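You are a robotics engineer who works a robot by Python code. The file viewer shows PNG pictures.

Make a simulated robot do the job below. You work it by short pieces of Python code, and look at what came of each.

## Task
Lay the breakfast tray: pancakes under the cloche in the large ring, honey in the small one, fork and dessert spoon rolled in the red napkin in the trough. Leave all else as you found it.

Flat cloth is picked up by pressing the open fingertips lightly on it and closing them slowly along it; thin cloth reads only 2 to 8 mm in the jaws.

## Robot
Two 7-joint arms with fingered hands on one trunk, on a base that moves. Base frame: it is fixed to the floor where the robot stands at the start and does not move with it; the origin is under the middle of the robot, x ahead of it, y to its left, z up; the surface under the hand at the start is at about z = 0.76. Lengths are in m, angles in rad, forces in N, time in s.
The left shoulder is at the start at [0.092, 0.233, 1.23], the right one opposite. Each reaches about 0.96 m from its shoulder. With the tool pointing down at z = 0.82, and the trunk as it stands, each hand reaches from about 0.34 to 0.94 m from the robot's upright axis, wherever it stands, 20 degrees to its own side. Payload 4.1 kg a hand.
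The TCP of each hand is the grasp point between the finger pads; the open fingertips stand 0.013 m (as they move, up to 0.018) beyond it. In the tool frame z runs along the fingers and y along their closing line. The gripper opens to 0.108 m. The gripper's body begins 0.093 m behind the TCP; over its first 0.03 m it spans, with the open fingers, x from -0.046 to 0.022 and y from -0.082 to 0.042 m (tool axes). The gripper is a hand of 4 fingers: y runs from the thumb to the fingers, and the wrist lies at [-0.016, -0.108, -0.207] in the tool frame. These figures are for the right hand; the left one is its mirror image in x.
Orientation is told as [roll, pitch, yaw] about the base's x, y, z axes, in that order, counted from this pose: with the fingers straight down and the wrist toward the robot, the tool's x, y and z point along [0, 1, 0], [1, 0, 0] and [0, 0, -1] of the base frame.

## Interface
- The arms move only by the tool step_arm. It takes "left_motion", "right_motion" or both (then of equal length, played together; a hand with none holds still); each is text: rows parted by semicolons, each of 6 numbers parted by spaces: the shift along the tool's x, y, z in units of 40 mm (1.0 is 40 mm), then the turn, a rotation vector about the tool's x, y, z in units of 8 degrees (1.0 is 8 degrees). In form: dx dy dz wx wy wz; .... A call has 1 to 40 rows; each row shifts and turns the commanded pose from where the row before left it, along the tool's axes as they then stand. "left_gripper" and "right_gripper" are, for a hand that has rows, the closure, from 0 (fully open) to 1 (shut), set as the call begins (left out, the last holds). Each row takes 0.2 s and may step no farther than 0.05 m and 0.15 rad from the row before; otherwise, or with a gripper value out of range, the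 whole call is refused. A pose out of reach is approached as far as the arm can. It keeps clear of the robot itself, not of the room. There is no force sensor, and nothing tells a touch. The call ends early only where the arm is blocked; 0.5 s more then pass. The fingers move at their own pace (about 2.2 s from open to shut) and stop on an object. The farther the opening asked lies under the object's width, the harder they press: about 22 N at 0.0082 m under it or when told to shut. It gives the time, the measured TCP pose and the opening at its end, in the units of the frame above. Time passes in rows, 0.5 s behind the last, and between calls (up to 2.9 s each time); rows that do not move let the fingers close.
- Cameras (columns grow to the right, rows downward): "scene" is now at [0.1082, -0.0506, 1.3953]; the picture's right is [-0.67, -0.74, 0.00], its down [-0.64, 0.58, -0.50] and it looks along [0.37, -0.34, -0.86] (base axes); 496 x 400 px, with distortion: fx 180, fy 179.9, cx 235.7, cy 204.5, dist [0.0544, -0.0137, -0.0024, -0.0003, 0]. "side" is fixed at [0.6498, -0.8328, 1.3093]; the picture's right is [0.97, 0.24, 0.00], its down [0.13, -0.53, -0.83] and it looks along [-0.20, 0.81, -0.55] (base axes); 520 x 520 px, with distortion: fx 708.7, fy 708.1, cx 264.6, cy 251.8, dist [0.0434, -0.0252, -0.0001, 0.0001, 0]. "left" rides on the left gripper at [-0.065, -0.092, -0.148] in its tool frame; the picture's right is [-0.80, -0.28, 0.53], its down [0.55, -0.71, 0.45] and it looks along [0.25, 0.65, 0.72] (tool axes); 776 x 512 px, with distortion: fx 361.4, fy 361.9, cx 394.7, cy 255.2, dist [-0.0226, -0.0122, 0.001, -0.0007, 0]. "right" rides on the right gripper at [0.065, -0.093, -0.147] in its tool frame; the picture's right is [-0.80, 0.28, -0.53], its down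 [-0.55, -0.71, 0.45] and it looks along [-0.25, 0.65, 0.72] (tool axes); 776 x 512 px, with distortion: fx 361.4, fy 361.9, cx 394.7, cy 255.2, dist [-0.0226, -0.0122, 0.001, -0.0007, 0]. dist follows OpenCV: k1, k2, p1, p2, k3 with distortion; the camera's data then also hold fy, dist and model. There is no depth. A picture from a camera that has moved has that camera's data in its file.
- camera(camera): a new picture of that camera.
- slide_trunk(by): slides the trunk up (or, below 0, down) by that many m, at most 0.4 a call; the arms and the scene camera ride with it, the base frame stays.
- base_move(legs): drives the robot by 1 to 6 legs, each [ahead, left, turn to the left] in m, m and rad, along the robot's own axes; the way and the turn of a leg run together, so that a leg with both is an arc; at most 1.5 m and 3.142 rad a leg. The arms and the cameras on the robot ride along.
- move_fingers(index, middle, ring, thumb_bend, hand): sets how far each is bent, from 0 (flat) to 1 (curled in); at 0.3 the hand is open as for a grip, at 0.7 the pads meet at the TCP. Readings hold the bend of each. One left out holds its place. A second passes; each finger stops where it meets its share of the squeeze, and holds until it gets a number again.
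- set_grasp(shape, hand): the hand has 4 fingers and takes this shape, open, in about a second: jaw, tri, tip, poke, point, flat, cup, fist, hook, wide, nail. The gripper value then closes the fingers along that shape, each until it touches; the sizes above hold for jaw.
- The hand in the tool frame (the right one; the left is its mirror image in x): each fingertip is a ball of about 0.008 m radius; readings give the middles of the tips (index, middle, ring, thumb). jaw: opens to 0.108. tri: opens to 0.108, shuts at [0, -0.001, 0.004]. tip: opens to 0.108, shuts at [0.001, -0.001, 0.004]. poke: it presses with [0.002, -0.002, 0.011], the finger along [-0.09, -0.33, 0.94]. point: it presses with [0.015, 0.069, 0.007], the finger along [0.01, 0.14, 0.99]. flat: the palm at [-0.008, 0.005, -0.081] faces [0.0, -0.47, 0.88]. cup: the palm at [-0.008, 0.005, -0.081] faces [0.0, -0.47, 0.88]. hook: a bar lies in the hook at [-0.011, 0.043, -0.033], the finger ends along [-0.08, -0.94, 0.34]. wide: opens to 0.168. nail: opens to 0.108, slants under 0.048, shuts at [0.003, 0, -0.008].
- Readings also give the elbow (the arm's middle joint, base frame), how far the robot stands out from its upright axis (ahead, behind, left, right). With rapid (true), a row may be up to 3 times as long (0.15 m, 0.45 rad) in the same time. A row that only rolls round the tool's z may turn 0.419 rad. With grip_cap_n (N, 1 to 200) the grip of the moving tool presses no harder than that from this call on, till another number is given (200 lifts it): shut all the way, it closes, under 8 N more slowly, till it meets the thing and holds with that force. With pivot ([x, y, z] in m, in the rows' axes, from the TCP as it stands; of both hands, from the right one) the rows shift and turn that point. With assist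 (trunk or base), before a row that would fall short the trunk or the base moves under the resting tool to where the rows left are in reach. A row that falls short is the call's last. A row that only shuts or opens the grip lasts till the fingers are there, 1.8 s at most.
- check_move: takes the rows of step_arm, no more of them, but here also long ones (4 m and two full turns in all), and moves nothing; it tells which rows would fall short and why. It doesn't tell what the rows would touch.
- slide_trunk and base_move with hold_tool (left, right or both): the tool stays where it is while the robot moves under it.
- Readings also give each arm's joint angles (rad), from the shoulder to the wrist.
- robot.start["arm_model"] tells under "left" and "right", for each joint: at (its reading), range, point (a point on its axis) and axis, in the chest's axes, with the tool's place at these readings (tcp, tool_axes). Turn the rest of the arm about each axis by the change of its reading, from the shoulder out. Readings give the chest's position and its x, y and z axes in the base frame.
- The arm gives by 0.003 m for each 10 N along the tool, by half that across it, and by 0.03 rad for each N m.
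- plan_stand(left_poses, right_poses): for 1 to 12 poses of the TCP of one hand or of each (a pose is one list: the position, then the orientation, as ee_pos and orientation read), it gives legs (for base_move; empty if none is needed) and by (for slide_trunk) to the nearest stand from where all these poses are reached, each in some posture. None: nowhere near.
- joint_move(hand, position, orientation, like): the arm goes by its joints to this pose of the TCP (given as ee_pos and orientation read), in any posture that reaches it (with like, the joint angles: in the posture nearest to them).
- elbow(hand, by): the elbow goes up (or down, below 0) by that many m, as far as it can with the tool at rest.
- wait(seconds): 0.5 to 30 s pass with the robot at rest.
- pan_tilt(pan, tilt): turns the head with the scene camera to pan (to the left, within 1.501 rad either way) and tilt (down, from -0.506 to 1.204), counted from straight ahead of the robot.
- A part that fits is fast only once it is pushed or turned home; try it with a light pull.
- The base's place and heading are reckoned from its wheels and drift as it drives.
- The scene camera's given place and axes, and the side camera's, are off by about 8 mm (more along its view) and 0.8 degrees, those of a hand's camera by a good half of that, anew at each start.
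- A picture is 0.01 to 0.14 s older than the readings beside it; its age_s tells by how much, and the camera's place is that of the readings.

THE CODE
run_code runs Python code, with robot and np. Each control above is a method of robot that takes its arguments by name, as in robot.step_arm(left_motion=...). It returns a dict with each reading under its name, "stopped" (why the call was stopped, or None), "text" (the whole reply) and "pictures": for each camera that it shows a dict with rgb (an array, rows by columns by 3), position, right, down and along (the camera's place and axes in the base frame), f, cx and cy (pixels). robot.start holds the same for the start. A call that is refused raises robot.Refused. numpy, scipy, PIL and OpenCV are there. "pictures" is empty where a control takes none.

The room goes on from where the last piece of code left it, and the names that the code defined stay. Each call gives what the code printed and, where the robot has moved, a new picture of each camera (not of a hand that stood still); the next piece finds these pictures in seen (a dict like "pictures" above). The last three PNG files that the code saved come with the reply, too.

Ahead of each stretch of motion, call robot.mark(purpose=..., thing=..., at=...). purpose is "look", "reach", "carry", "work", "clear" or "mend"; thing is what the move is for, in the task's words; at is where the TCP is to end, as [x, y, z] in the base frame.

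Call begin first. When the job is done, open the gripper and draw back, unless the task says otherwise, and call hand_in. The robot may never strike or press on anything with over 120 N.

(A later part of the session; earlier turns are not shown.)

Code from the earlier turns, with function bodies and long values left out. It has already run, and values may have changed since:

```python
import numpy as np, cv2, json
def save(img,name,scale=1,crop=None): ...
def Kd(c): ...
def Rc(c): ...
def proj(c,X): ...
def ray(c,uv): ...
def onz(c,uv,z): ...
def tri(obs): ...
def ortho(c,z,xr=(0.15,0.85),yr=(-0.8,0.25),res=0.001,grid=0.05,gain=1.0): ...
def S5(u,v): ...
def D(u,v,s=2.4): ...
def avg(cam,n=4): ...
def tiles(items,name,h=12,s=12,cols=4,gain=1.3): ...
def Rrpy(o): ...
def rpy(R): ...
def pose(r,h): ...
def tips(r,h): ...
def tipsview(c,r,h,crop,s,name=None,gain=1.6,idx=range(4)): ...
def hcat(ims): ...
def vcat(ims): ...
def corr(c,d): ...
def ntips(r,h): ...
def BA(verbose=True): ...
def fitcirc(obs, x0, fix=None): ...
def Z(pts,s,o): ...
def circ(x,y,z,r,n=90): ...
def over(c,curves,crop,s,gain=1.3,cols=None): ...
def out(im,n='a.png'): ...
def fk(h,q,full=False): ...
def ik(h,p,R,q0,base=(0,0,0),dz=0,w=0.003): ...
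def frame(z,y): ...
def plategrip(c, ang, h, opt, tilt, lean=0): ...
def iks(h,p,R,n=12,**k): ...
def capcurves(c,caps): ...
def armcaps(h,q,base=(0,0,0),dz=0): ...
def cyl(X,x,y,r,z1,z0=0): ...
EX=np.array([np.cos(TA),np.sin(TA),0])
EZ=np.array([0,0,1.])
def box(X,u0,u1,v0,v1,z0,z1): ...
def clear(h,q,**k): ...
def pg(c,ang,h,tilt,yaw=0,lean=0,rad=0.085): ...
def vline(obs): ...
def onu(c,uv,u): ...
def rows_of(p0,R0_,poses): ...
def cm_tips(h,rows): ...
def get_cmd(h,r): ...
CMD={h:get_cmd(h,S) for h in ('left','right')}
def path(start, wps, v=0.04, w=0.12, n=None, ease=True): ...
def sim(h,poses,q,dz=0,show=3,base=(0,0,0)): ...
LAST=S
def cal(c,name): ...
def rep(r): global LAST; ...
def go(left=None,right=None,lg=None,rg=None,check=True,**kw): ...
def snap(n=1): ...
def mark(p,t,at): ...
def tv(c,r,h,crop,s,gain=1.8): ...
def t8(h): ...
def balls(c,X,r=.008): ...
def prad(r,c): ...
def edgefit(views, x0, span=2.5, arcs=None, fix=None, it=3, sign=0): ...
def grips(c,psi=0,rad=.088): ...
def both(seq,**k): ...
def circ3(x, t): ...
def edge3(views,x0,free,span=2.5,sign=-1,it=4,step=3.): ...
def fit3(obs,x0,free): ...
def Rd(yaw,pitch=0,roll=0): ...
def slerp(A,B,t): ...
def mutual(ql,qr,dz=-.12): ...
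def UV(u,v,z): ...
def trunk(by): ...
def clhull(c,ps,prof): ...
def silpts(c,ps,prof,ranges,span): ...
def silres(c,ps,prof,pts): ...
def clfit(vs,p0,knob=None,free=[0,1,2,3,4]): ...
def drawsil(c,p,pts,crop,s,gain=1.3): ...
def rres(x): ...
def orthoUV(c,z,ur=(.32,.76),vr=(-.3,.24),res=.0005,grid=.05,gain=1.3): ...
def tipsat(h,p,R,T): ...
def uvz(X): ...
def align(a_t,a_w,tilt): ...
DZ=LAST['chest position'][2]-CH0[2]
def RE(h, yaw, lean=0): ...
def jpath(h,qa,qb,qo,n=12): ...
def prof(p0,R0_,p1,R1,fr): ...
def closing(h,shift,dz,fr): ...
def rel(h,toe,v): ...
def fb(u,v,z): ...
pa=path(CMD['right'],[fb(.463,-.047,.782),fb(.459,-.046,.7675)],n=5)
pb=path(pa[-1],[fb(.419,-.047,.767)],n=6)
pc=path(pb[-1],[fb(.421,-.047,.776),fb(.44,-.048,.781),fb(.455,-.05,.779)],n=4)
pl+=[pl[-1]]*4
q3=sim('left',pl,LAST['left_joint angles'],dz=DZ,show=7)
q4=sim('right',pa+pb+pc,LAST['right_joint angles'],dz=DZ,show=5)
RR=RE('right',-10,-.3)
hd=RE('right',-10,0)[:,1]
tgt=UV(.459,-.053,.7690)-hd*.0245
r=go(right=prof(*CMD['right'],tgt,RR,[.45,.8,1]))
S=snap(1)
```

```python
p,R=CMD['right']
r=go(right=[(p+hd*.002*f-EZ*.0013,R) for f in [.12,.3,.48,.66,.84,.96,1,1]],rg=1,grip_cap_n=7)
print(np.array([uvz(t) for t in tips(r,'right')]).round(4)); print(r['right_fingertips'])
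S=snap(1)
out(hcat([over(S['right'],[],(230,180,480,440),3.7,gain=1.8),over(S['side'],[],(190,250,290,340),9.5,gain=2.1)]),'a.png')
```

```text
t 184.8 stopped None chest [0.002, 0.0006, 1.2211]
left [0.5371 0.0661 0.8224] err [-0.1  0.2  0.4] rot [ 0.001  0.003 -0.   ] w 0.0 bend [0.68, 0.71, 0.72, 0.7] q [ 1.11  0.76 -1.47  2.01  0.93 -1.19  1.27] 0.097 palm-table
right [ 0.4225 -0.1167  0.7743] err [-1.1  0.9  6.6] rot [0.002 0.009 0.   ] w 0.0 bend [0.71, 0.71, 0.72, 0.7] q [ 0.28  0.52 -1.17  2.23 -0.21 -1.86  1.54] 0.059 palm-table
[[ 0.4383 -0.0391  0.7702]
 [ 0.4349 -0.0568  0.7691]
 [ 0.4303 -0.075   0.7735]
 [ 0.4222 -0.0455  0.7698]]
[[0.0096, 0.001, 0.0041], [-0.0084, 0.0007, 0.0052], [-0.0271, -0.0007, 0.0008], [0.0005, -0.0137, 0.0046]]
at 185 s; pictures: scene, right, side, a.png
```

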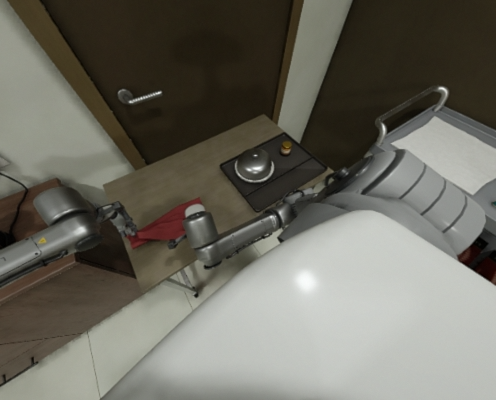

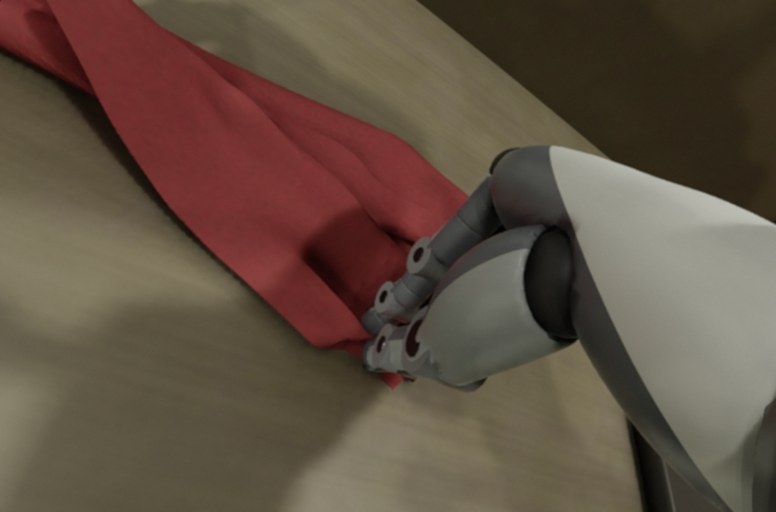

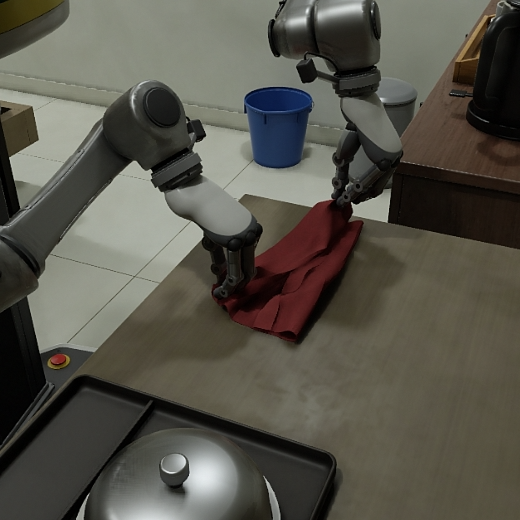

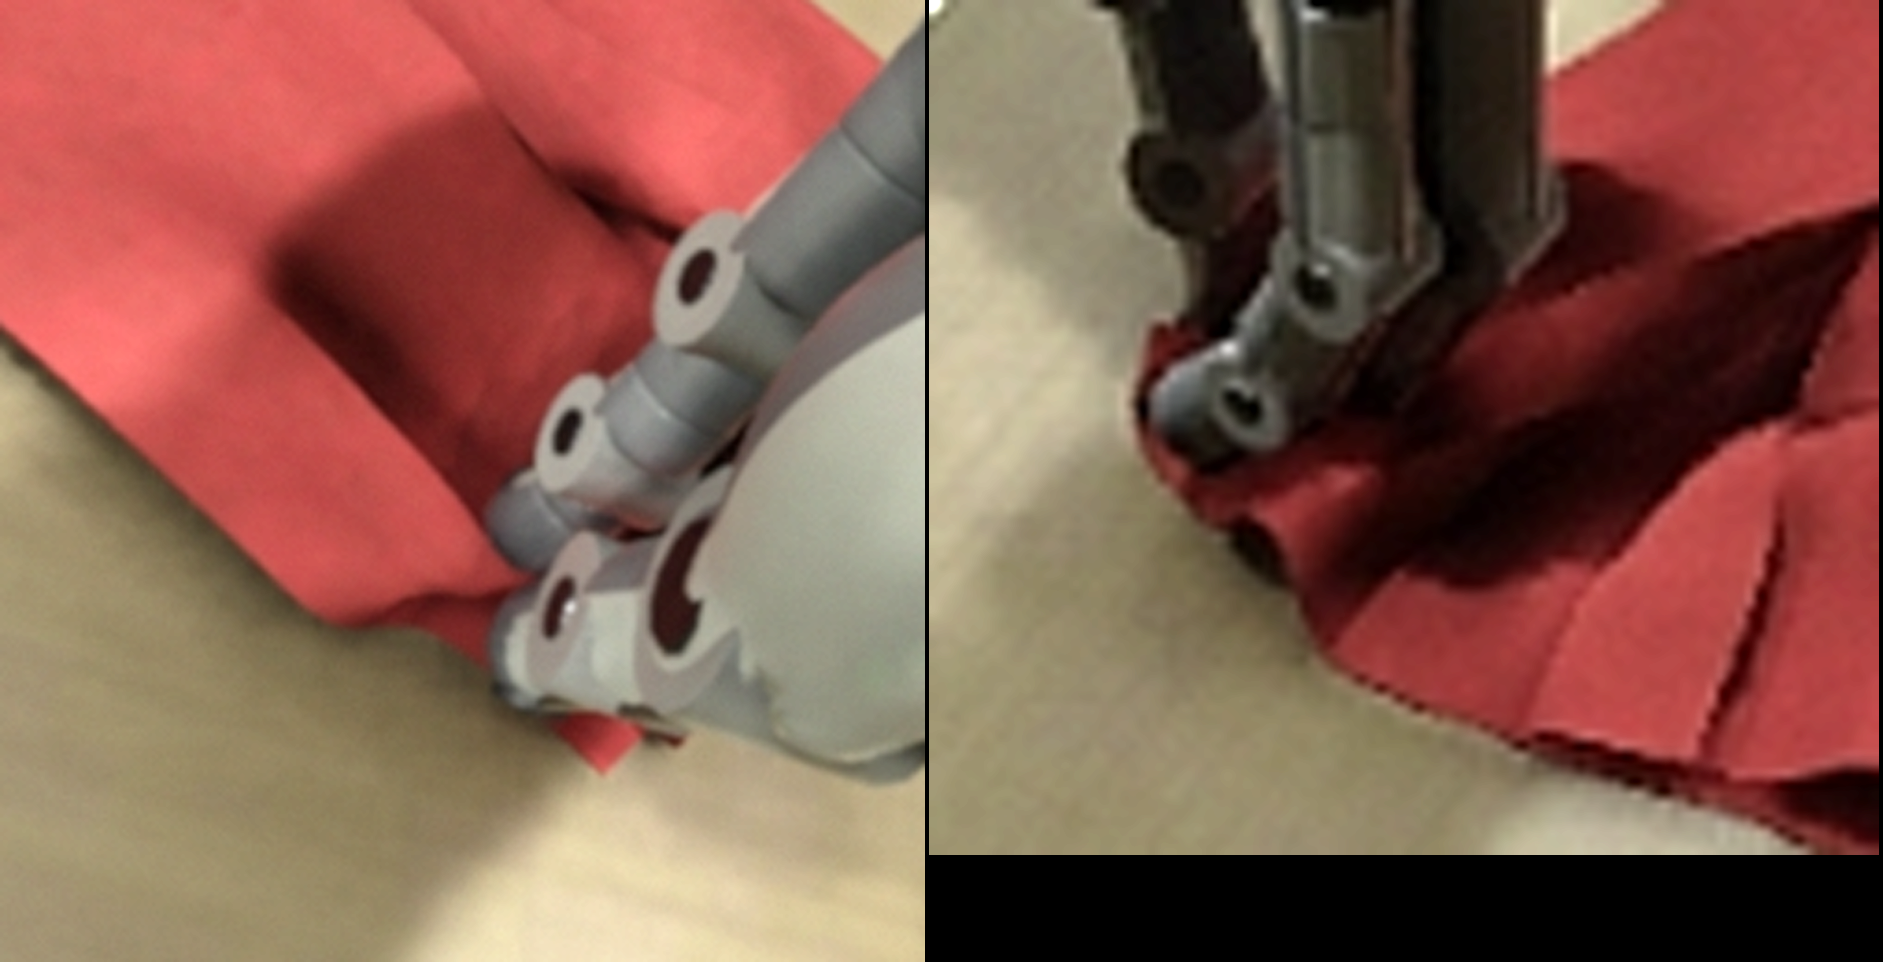

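```python
mark('work','red napkin, lay the near edge over the bundle',UV(.588,-.08,.785))
wr=[(UV(.447,-.055,.808),RE('right',-7,3)),(UV(.485,-.068,.842),RE('right',-2,10)),(UV(.52,-.075,.85),RE('right',2,17)),(UV(.56,-.079,.829),RE('right',5,26)),(UV(.582,-.08,.802),RE('right',6,32)),(UV(.589,-.08,.784),RE('right',6,35))]
pr=path(CMD['right'],wr,n=18)
pl=path(CMD['left'],[(UV(.522,.152,.845),RE('left',10,22))],n=8)
pl+=path(pl[-1],[(UV(.555,.156,.842),RE('left',10,26)),(UV(.582,.157,.812),RE('left',10,32)),(UV(.592,.157,.783),RE('left',10,35))],n=10)
print(np.round([np.linalg.norm(a[0]-b[0]) for a,b in zip(pl,pr)],3))
ql_=np.array(LAST['left_joint angles']); qr_=np.array(LAST['right_joint angles'])
for i,(a,b) in enumerate(zip(pl,pr)):
    ql_=ik('left',*a,ql_,dz=DZ)[0]; qr_=ik('right',*b,qr_,dz=DZ)[0]
    if i%3==2: print(i,mutual(ql_,qr_,DZ),clear('right',qr_,dz=DZ),qr_.round(2))
r=go(pl,pr)
S=snap(1)
out(hcat([over(S['left'],[],(250,0,776,512),1.7),over(S['right'],[],(0,0,526,512),1.7)]),'a.png')
out(over(S['side'],[],(230,180,430,380),4.5,gain=1.7),'b.png')
```

```text
[0.222 0.221 0.22  0.22  0.221 0.222 0.223 0.224 0.227 0.23  0.233 0.235 0.236 0.237 0.237 0.237 0.237 0.237]
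2 (0.106, 'cam', 'cam') (np.float64(0.083), 'upper-tray') [ 0.32  0.53 -1.11  2.29 -0.09 -1.89  1.48]
5 (0.08, 'cam', 'cam') (np.float64(0.088), 'upper-tray') [ 0.39  0.57 -0.95  2.33  0.17 -1.92  1.37]
8 (0.072, 'cam', 'cam') (np.float64(0.102), 'upper-tray') [ 0.45  0.6  -0.8   2.26  0.42 -1.88  1.26]
11 (0.083, 'cam', 'cam') (np.float64(0.11), 'upper-cloche') [ 0.51  0.6  -0.71  2.11  0.62 -1.83  1.14]
14 (0.086, 'cam', 'cam') (np.float64(0.081), 'palm-table') [ 0.57  0.57 -0.68  1.89  0.76 -1.76  1.02]
17 (0.086, 'cam', 'cam') (np.float64(0.045), 'palm-table') [ 0.6   0.54 -0.69  1.71  0.82 -1.72  0.94]
t 191.2 stopped None chest [0.0057, -0.0004, 1.2199]
left [0.607  0.0597 0.784 ] err [-2.4 -1.7  1. ] rot [ 0.    -0.004 -0.001] w 0.0 bend [0.68, 0.71, 0.72, 0.7] q [ 1.17  0.58 -1.44  1.52  1.31 -1.18  0.89] 0.05 palm-table
right [ 0.5687 -0.1718  0.7837] err [-0.2  0.3 -0.3] rot [-0.004  0.003  0.002] w 0.0 bend [0.7, 0.71, 0.72, 0.7] q [ 0.63  0.59 -0.75  1.75  0.87 -1.69  0.99] 0.05 palm-table
at 192 s; pictures: scene, right, left, side, a.png, b.png
```

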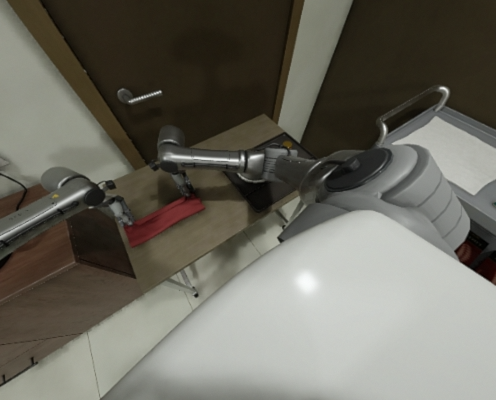

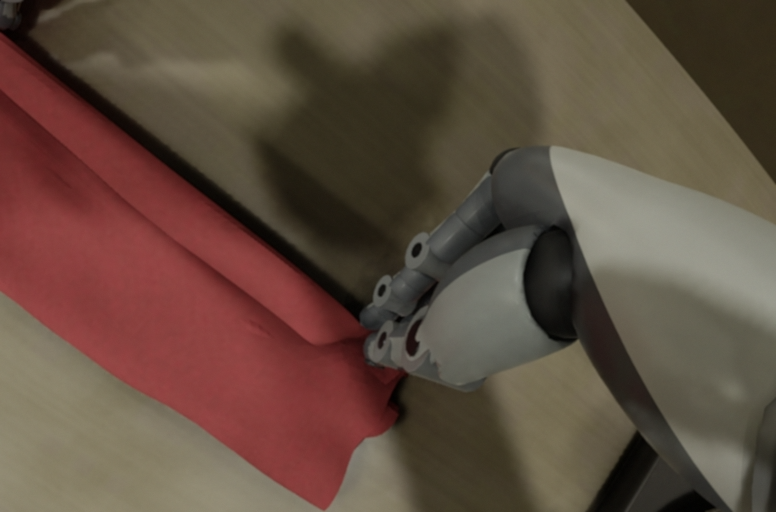

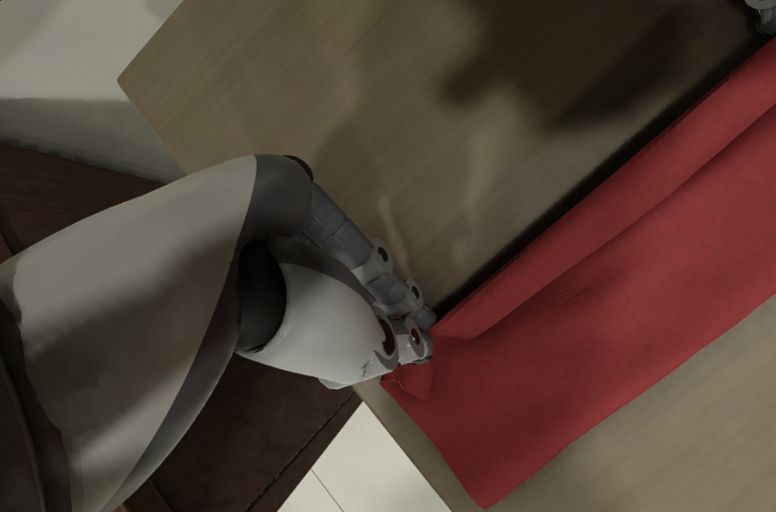

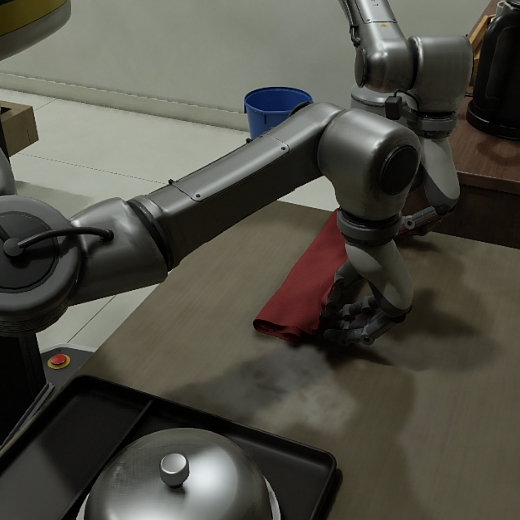

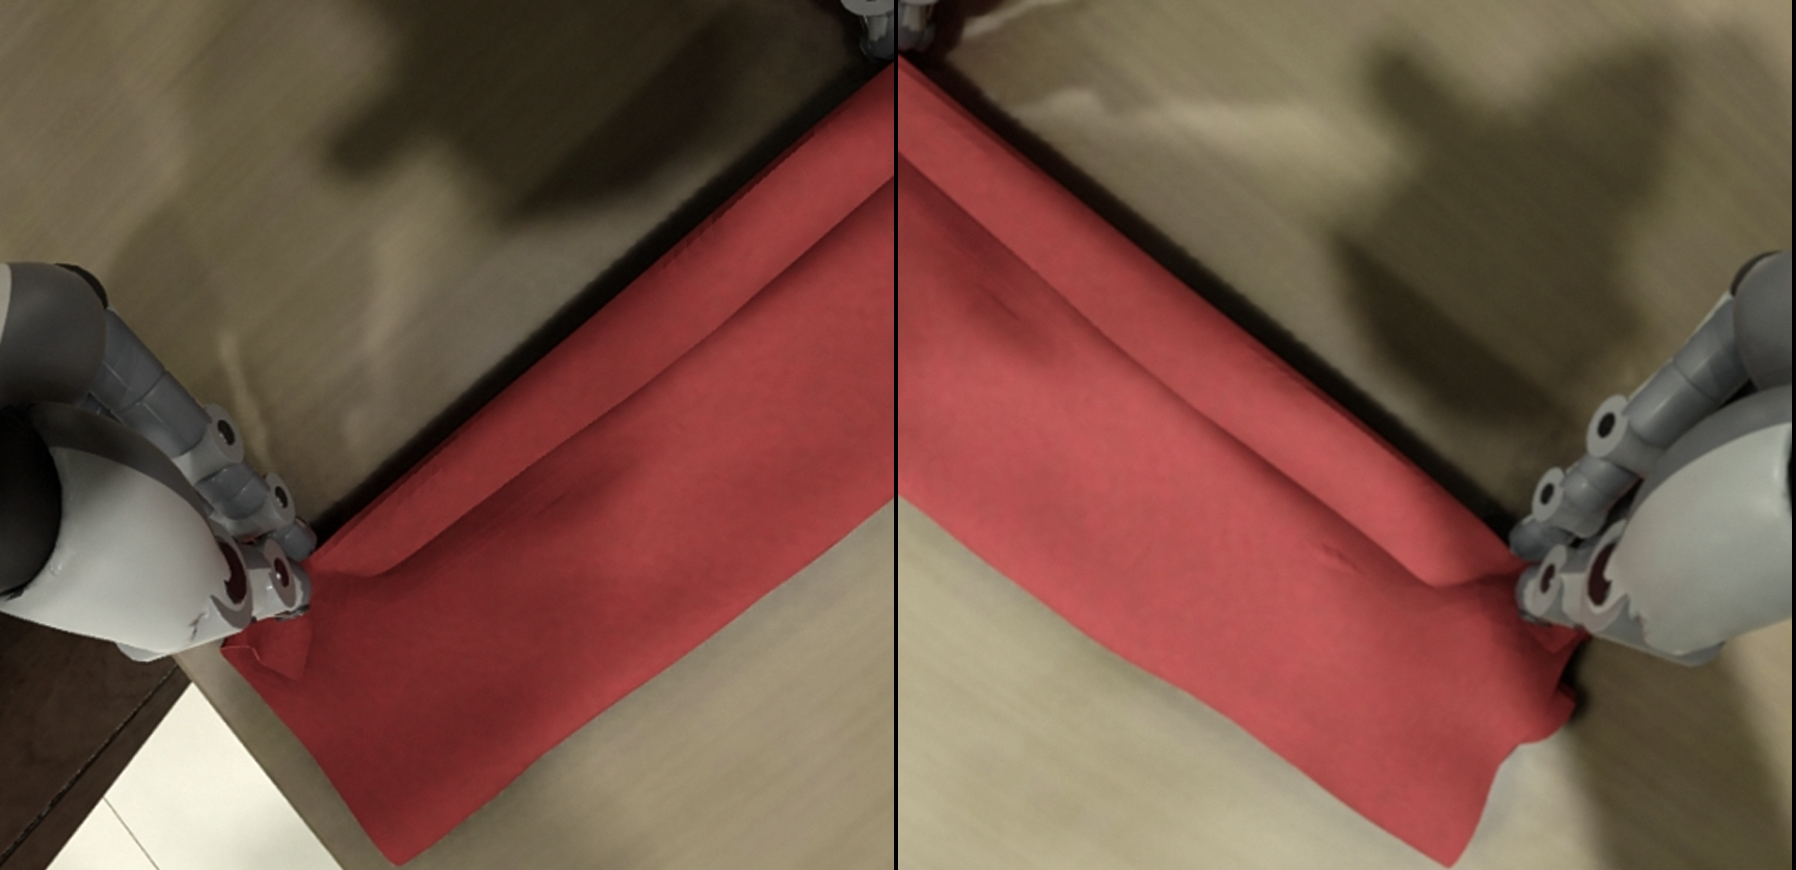

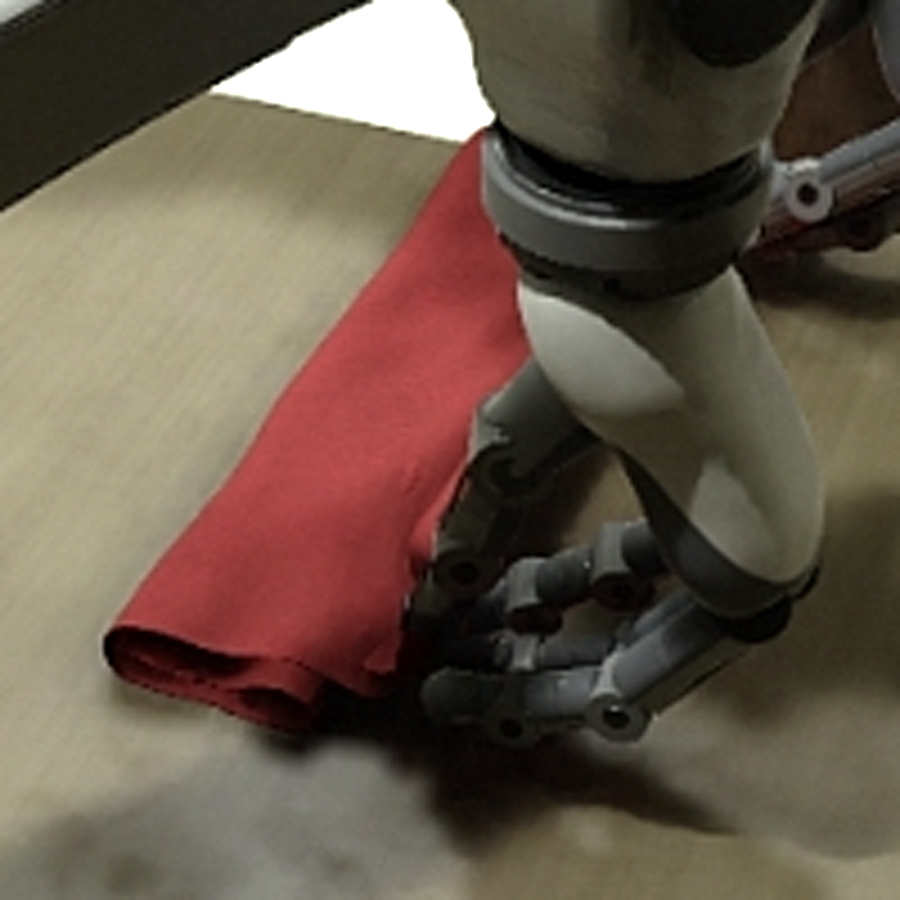

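```python
mark('clear','red napkin',UV(.625,-.075,.82))
def rel2(h,toe):
    p,R=CMD[h]
    o=[(.001,-.001,35),(.004,-.002,34),(.012,-.002,31),(.022,-.002,27),(.032,.002,23),(.038,.014,19),(.038,.032,15)]
    return [(p+EX*a+EZ*b,RE(h,toe,l)) for a,b,l in o]
r=go(rel2('left',10),rel2('right',6),lg=.87,rg=.87,grip_cap_n=200)
S=snap(1)
out(hcat([over(S['left'],[],(250,0,776,512),1.7),over(S['right'],[],(0,0,526,512),1.7)]),'a.png')
out(over(S['side'],[],(230,180,430,380),4.5,gain=1.7),'b.png')
```

```text
t 193.5 stopped None chest [0.0047, -0.0, 1.2215]
left [0.6435 0.0561 0.8148] err [-3.4  0.7 -0.2] rot [ 0.001  0.001 -0.001] w 0.016 bend [0.65, 0.65, 0.65, 0.64] q [ 1.15  0.67 -1.46  1.71  0.91 -1.05  1.12] 0.097 palm-table
right [ 0.6075 -0.1772  0.8161] err [1.  1.  0.1] rot [-0.002  0.001 -0.001] w 0.0157 bend [0.65, 0.65, 0.65, 0.64] q [ 0.6   0.64 -0.78  1.9   0.56 -1.57  1.04] 0.098 palm-table
at 193 s; pictures: scene, right, left, side, a.png, b.png
```

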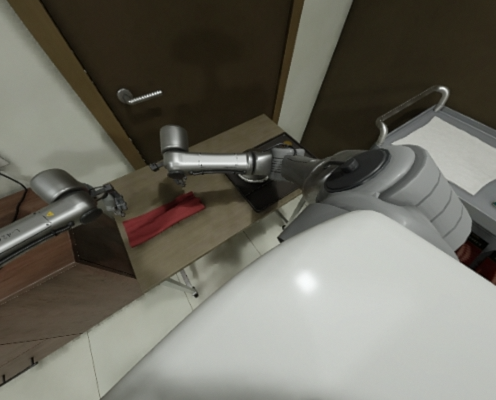

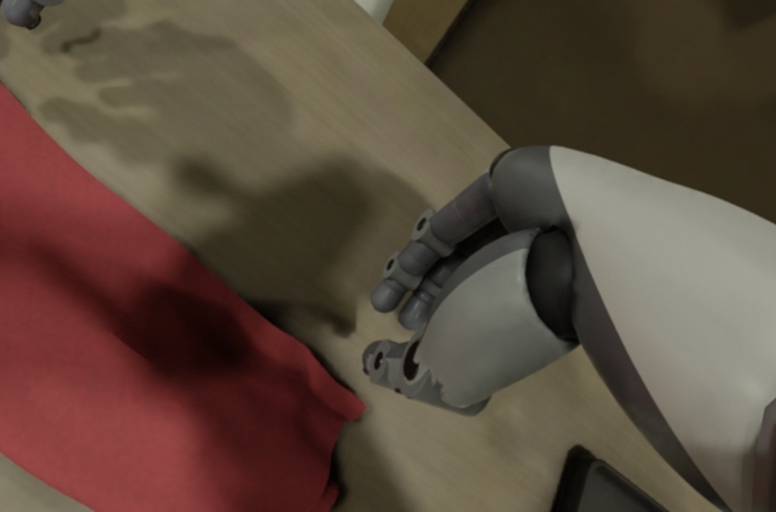

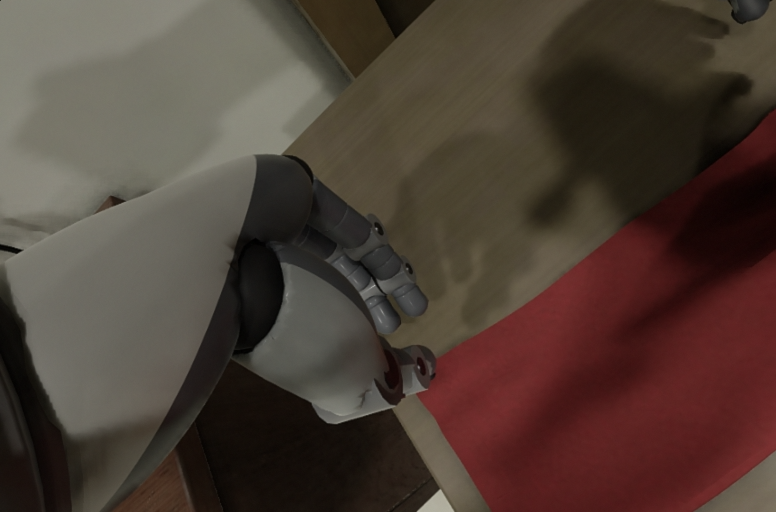

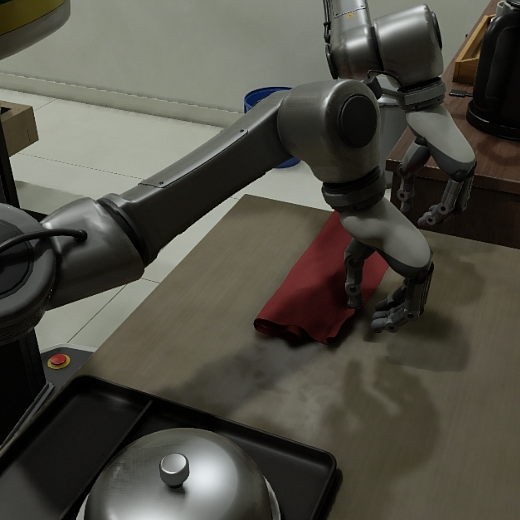

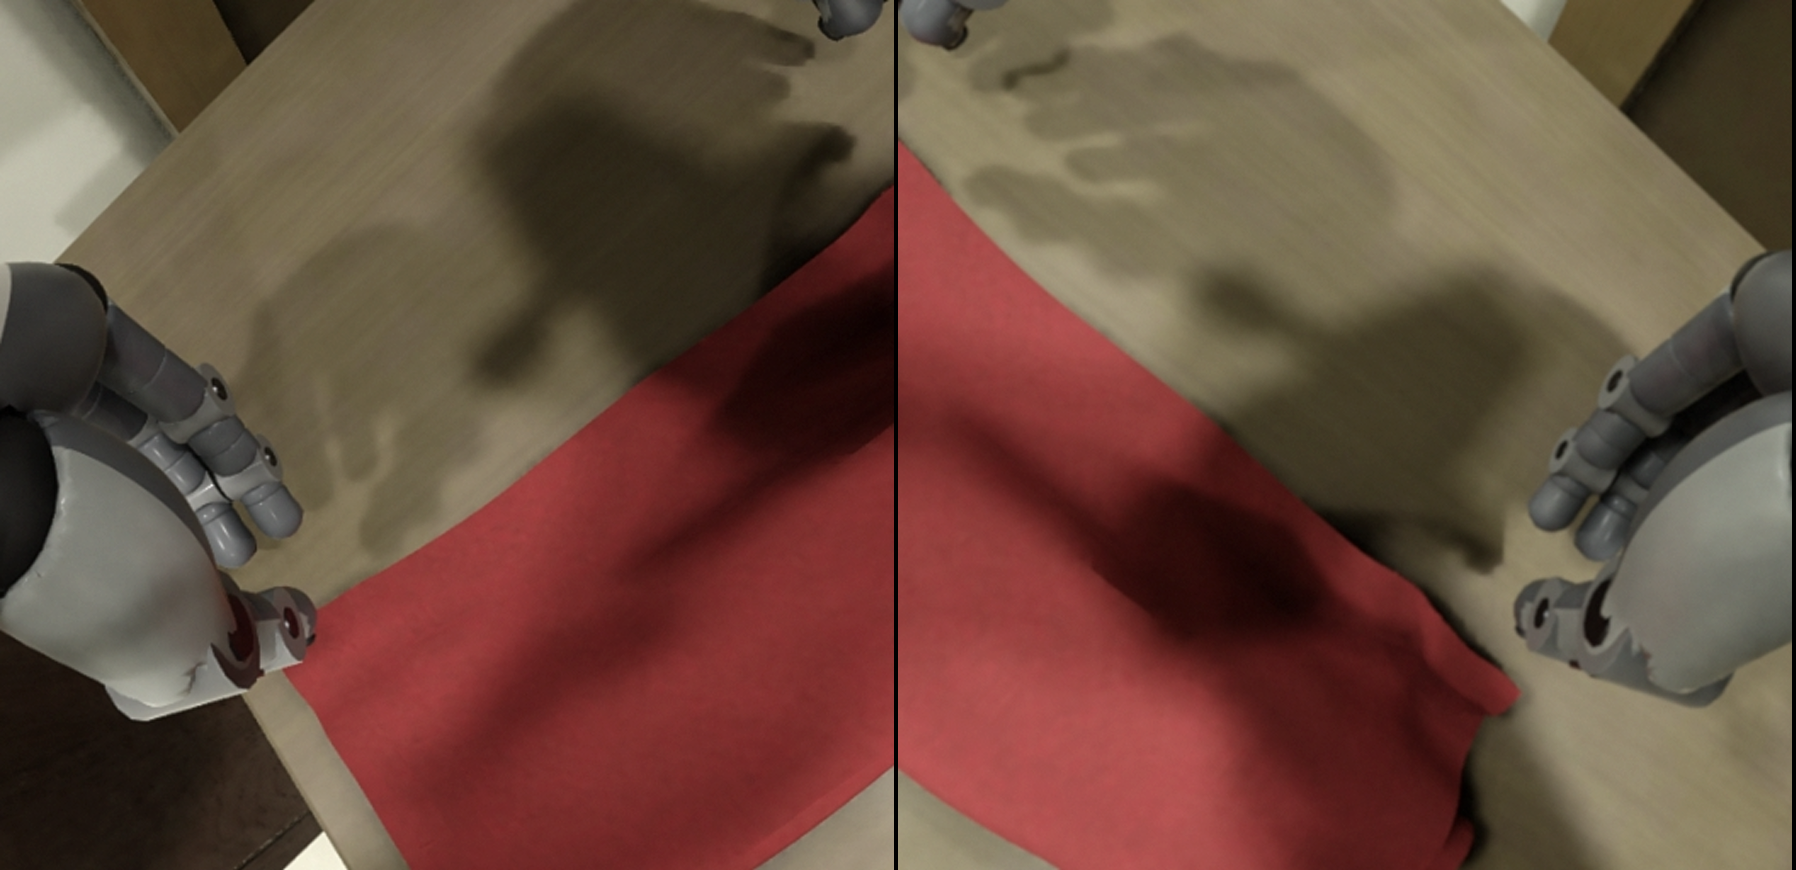

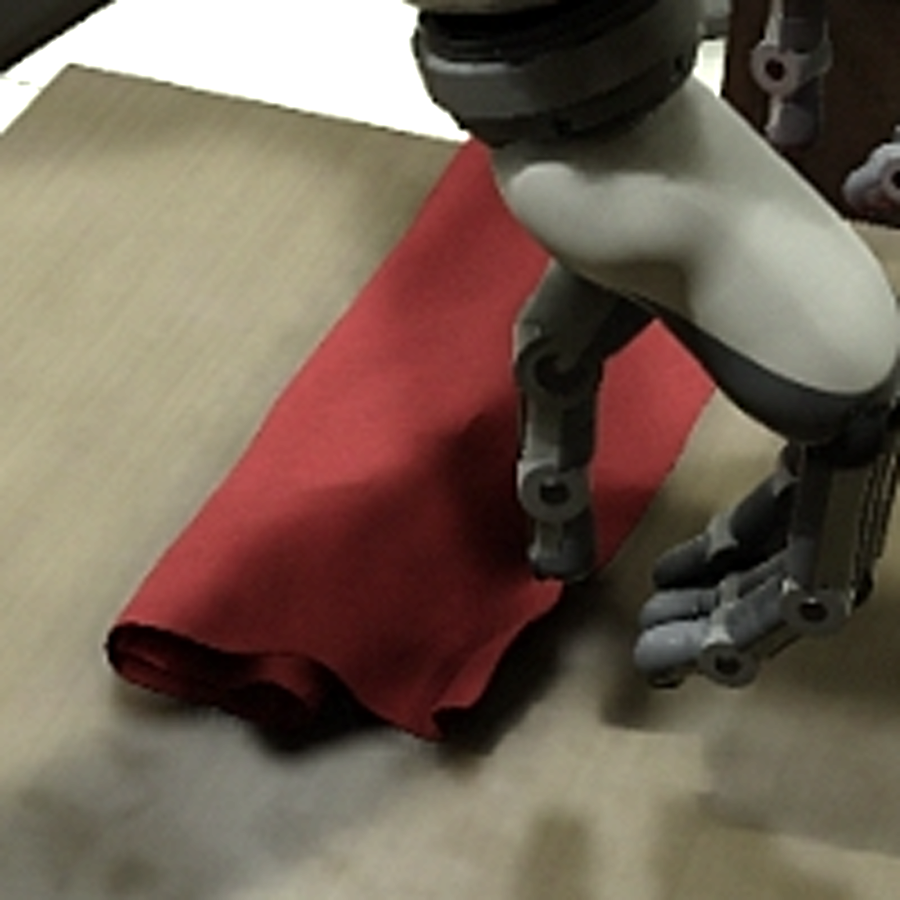

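```python
out(hcat([orthoUV(S['left'],.765,ur=(.46,.66),vr=(-.14,.22),res=.0004,grid=.02,gain=1.9),orthoUV(S['right'],.765,ur=(.46,.66),vr=(-.14,.22),res=.0004,grid=.02,gain=1.5)]),'b.png')
out(orthoUV(S['side'],.768,ur=(.32,.66),vr=(-.46,.24),res=.0004,grid=.02,gain=2),'a.png')
out(hcat([orthoUV(S['scene'],.779,ur=(.30,.70),vr=(-.74,.24),res=.0006,grid=.05,gain=1.9)]),'c.png')
```

```text
at 193 s; pictures: b.png, a.png, c.png
```

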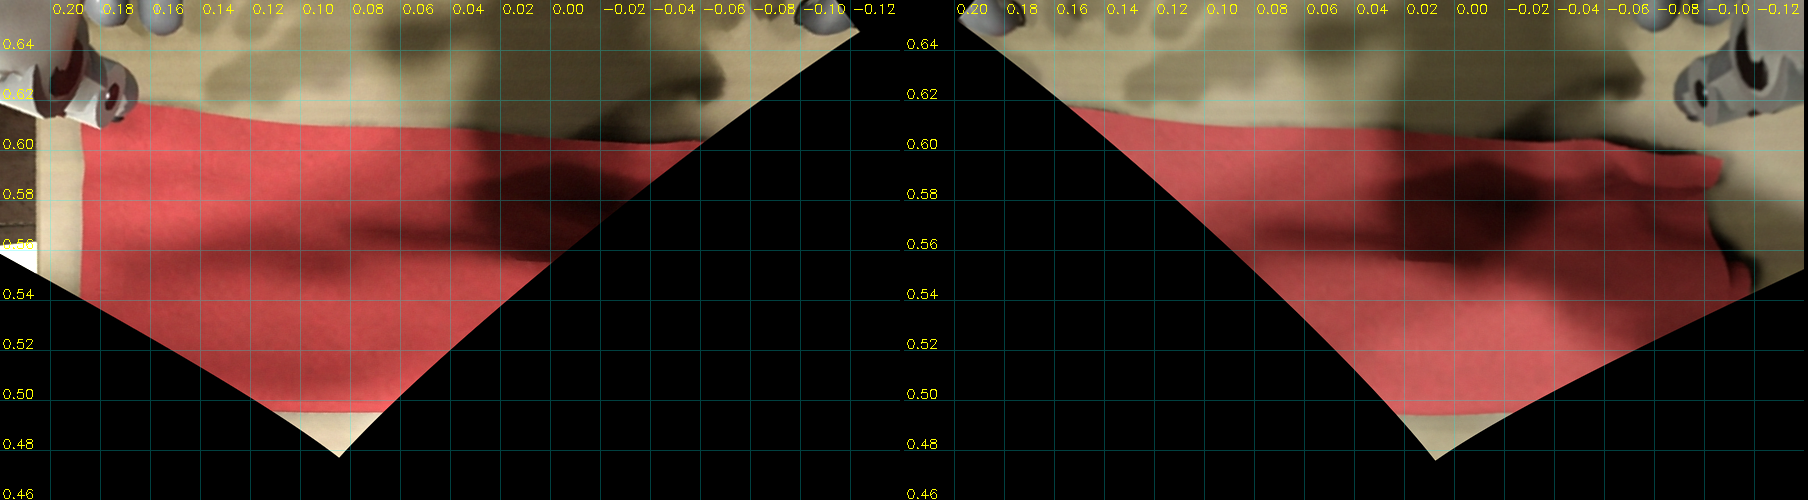

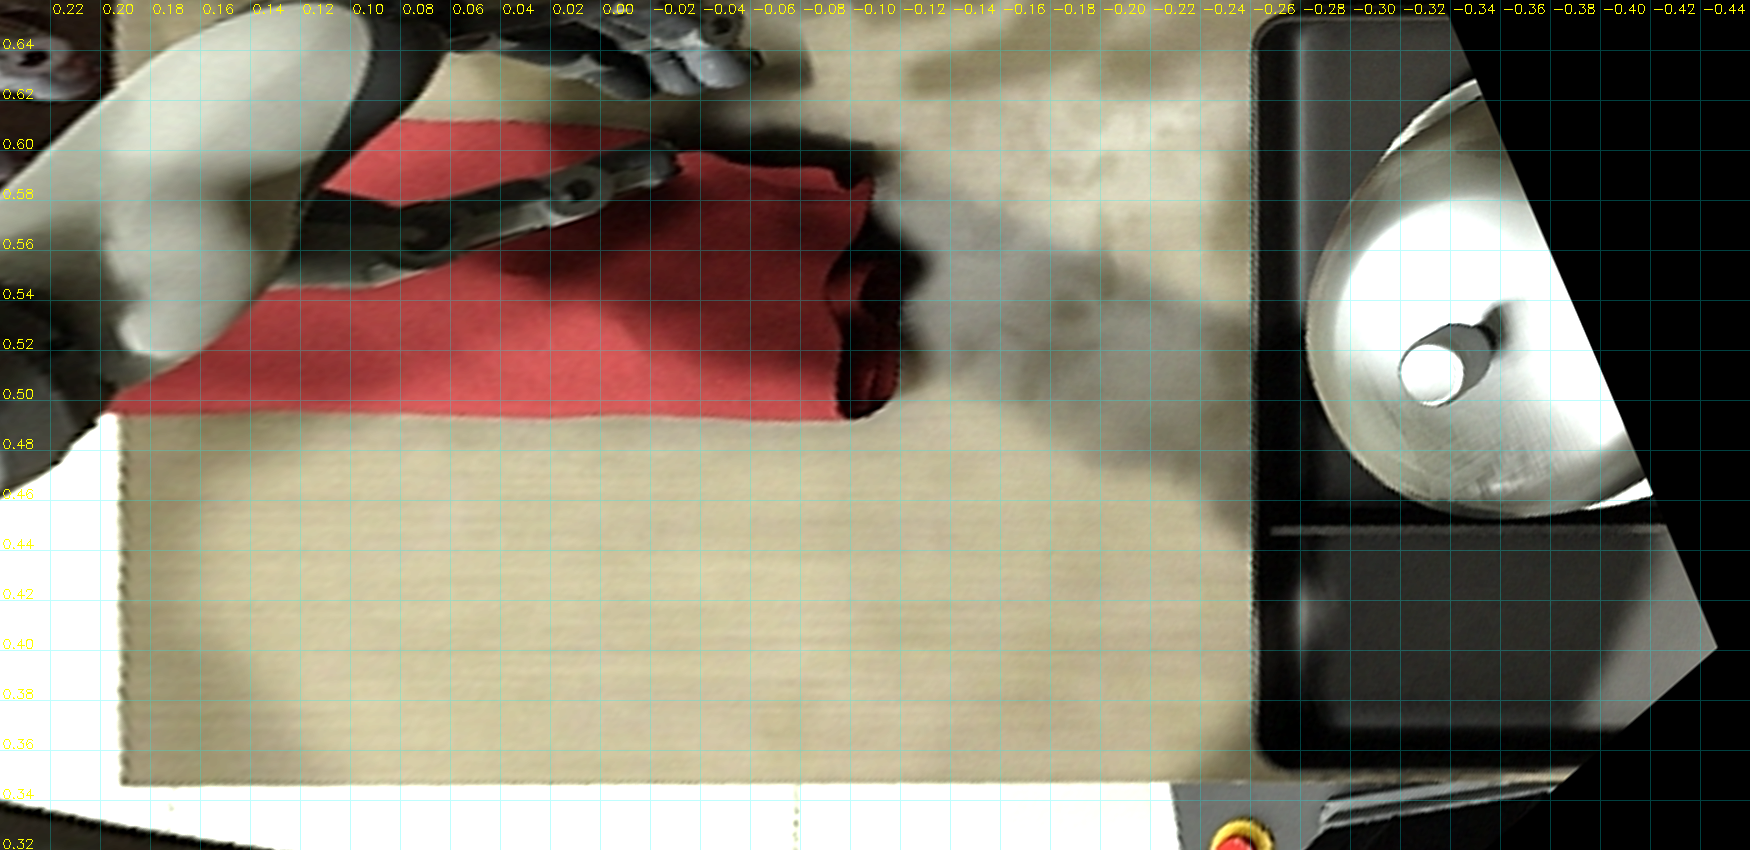

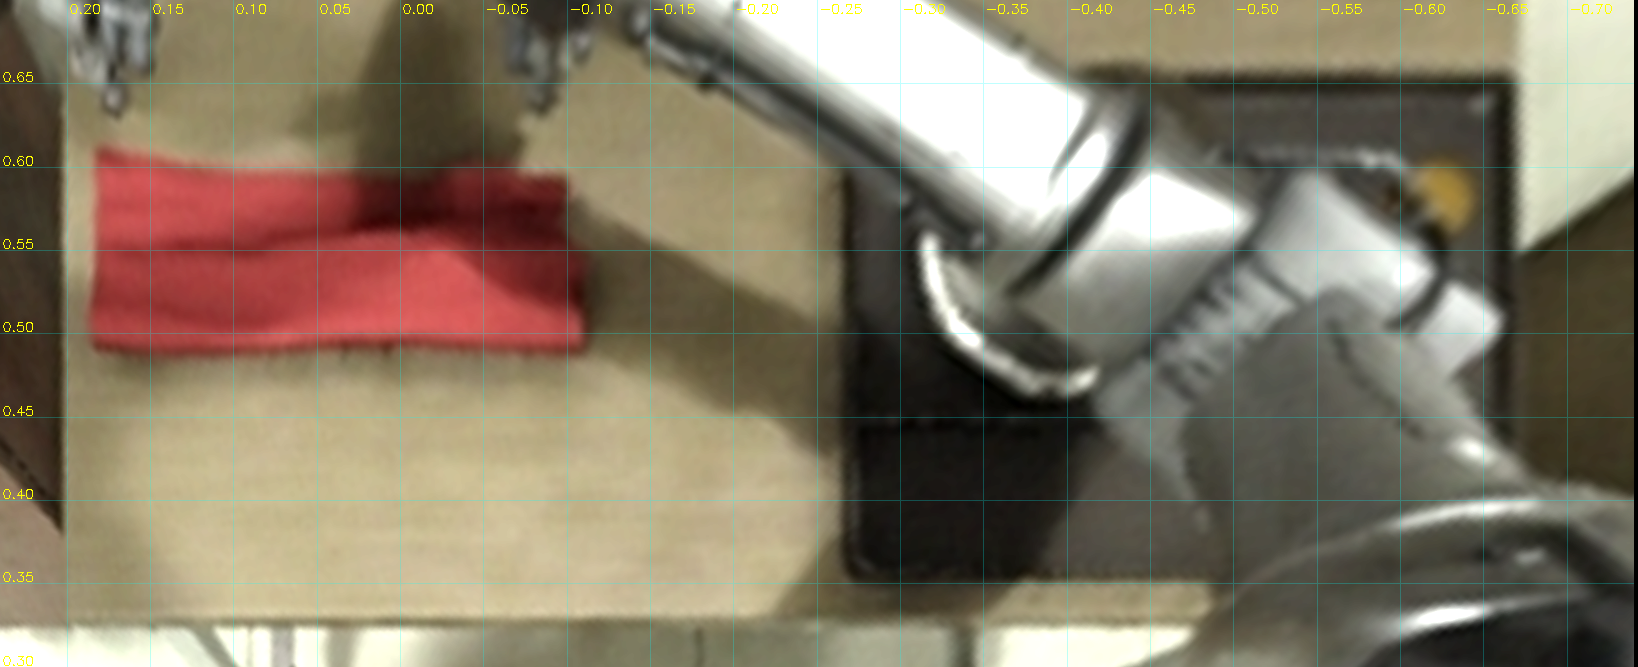

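```python
R0R=RE('right',0,0)
pl=path(CMD['left'],[(UV(.615,.205,.875),RE('left',10,8)),(UV(.58,.27,.99),RE('left',8,0))],n=9)
pr=path(CMD['right'],[(UV(.585,-.035,.835),RE('right',3,7)),(UV(.529,.022,.83),R0R),(UV(.526,.024,.80),R0R)],n=9)
ql_=np.array(LAST['left_joint angles']); qr_=np.array(LAST['right_joint angles'])
for i,(a,b) in enumerate(zip(pl,pr)):
    ql_=ik('left',*a,ql_,dz=DZ)[0]; qr_=ik('right',*b,qr_,dz=DZ)[0]
    if i%2==0: print(i,mutual(ql_,qr_,DZ),clear('left',ql_,dz=DZ),clear('right',qr_,dz=DZ),qr_.round(2))
pg=path(pr[-1],[(UV(.526,.024,.774),R0R)],n=2)
pc=path(pg[-1],[(UV(.52,.02,.84),R0R),(UV(.42,-.08,.865),R0R),(UV(.365,-.3,.865),R0R),(UV(.35,-.49,.85),R0R),(UV(.35,-.49,.815),R0R),(UV(.405,-.49,.78),R0R)],n=26)
sim('right',pg+pc,qr_,dz=DZ,show=2)
print(robot.check_move(right_motion=rows_of(*CMD['right'],pr+pg+pc))['text'])
```

```text
0 (0.087, 'cam', 'cam') (np.float64(0.101), 'palm-table') (np.float64(0.097), 'palm-table') [ 0.59  0.62 -0.79  1.91  0.53 -1.57  1.07]
2 (0.091, 'cam', 'cam') (np.float64(0.143), 'palm-table') (np.float64(0.105), 'upper-cloche') [ 0.57  0.57 -0.85  2.01  0.37 -1.66  1.19]
4 (0.106, 'cam', 'cam') (np.float64(0.173), 'palm-cab') (np.float64(0.099), 'upper-tray') [ 0.55  0.49 -0.95  2.07  0.19 -1.74  1.29]
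6 (0.14, 'cam', 'cam') (np.float64(0.204), 'palm-kettle') (np.float64(0.084), 'upper-tray') [ 0.54  0.42 -1.05  2.08  0.04 -1.8   1.37]
8 (0.19, 'cam', 'cam') (np.float64(0.194), 'palm-kettle') (np.float64(0.078), 'upper-tray') [ 0.5   0.42 -1.09  2.03  0.   -1.73  1.39]
0 0.000 [ 0.49  0.42 -1.1   2.   -0.01 -1.69  1.4 ] [ 0.27 -0.36  0.91] 0.068 palm-table
2 0.000 [ 0.5   0.42 -1.1   2.01 -0.01 -1.7   1.4 ] [ 0.28 -0.36  0.92] 0.072 palm-table
4 0.000 [ 0.53  0.42 -1.05  2.13  0.04 -1.84  1.37] [ 0.29 -0.35  0.92] 0.084 upper-tray
6 0.000 [ 0.48  0.47 -1.06  2.28  0.01 -1.92  1.37] [ 0.27 -0.37  0.92] 0.081 upper-tray
8 0.000 [ 0.38  0.59 -1.11  2.48 -0.05 -1.98  1.41] [ 0.23 -0.42  0.92] 0.09 upper-tray
10 0.000 [-0.21 -0.2  -0.49  2.48 -0.55 -1.73  0.2 ] [ 0.02 -0.15  0.85] 0.146 palm-table
12 0.026 [-0.25 -0.37 -0.29  2.48 -0.58 -1.66 -0.07] [ 0.02 -0.09  0.87] 0.135 palm-table
14 0.049 [-0.13 -0.37 -0.02  2.48 -0.49 -1.76 -0.23] [ 0.06 -0.1   0.86] 0.111 palm-tray
16 0.057 [ 0.18 -0.37  0.57  2.48 -0.26 -1.98 -0.58] [ 0.16 -0.11  0.87] 0.072 palm-cloche
18 0.000 [ 1.48  0.29  2.41  2.48 -0.66 -1.82 -2.43] [ 0.47 -0.27  1.19] 0.109 palm-cloche
20 0.000 [ 1.37  0.44  2.31  2.31 -0.75 -1.86 -2.4 ] [ 0.46 -0.34  1.17] 0.113 palm-cloche
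22 0.000 [ 1.3   0.53  2.28  2.17 -0.77 -1.86 -2.36] [ 0.44 -0.38  1.16] 0.114 palm-tray
24 0.000 [ 1.24  0.53  2.36  2.11 -0.7  -1.82 -2.35] [ 0.43 -0.38  1.13] 0.077 palm-tray
26 0.000 [ 1.25  0.48  2.4   2.01 -0.64 -1.69 -2.29] [ 0.44 -0.36  1.13] 0.044 palm-tray
27 0.000 [ 1.27  0.46  2.4   1.97 -0.64 -1.64 -2.26] [ 0.44 -0.35  1.14] 0.04 palm-tray
right hand would fall short: row 21, 22, 23, 24, 25, 26, 27, 28, 29, 30, 31, 32 (row 21: the arm would meet the robot's body; short by 0.023 m and 0.0 rad; another posture of the arm reaches the last pose; with assist the robot looks for a place from which the rows are in reach)
right fingertips at the last pose, as now bent (base frame): [[0.339, -0.542, 0.776], [0.336, -0.56, 0.776], [0.333, -0.577, 0.78], [0.307, -0.545, 0.777]]
at 193 s; pictures: scene, side
```

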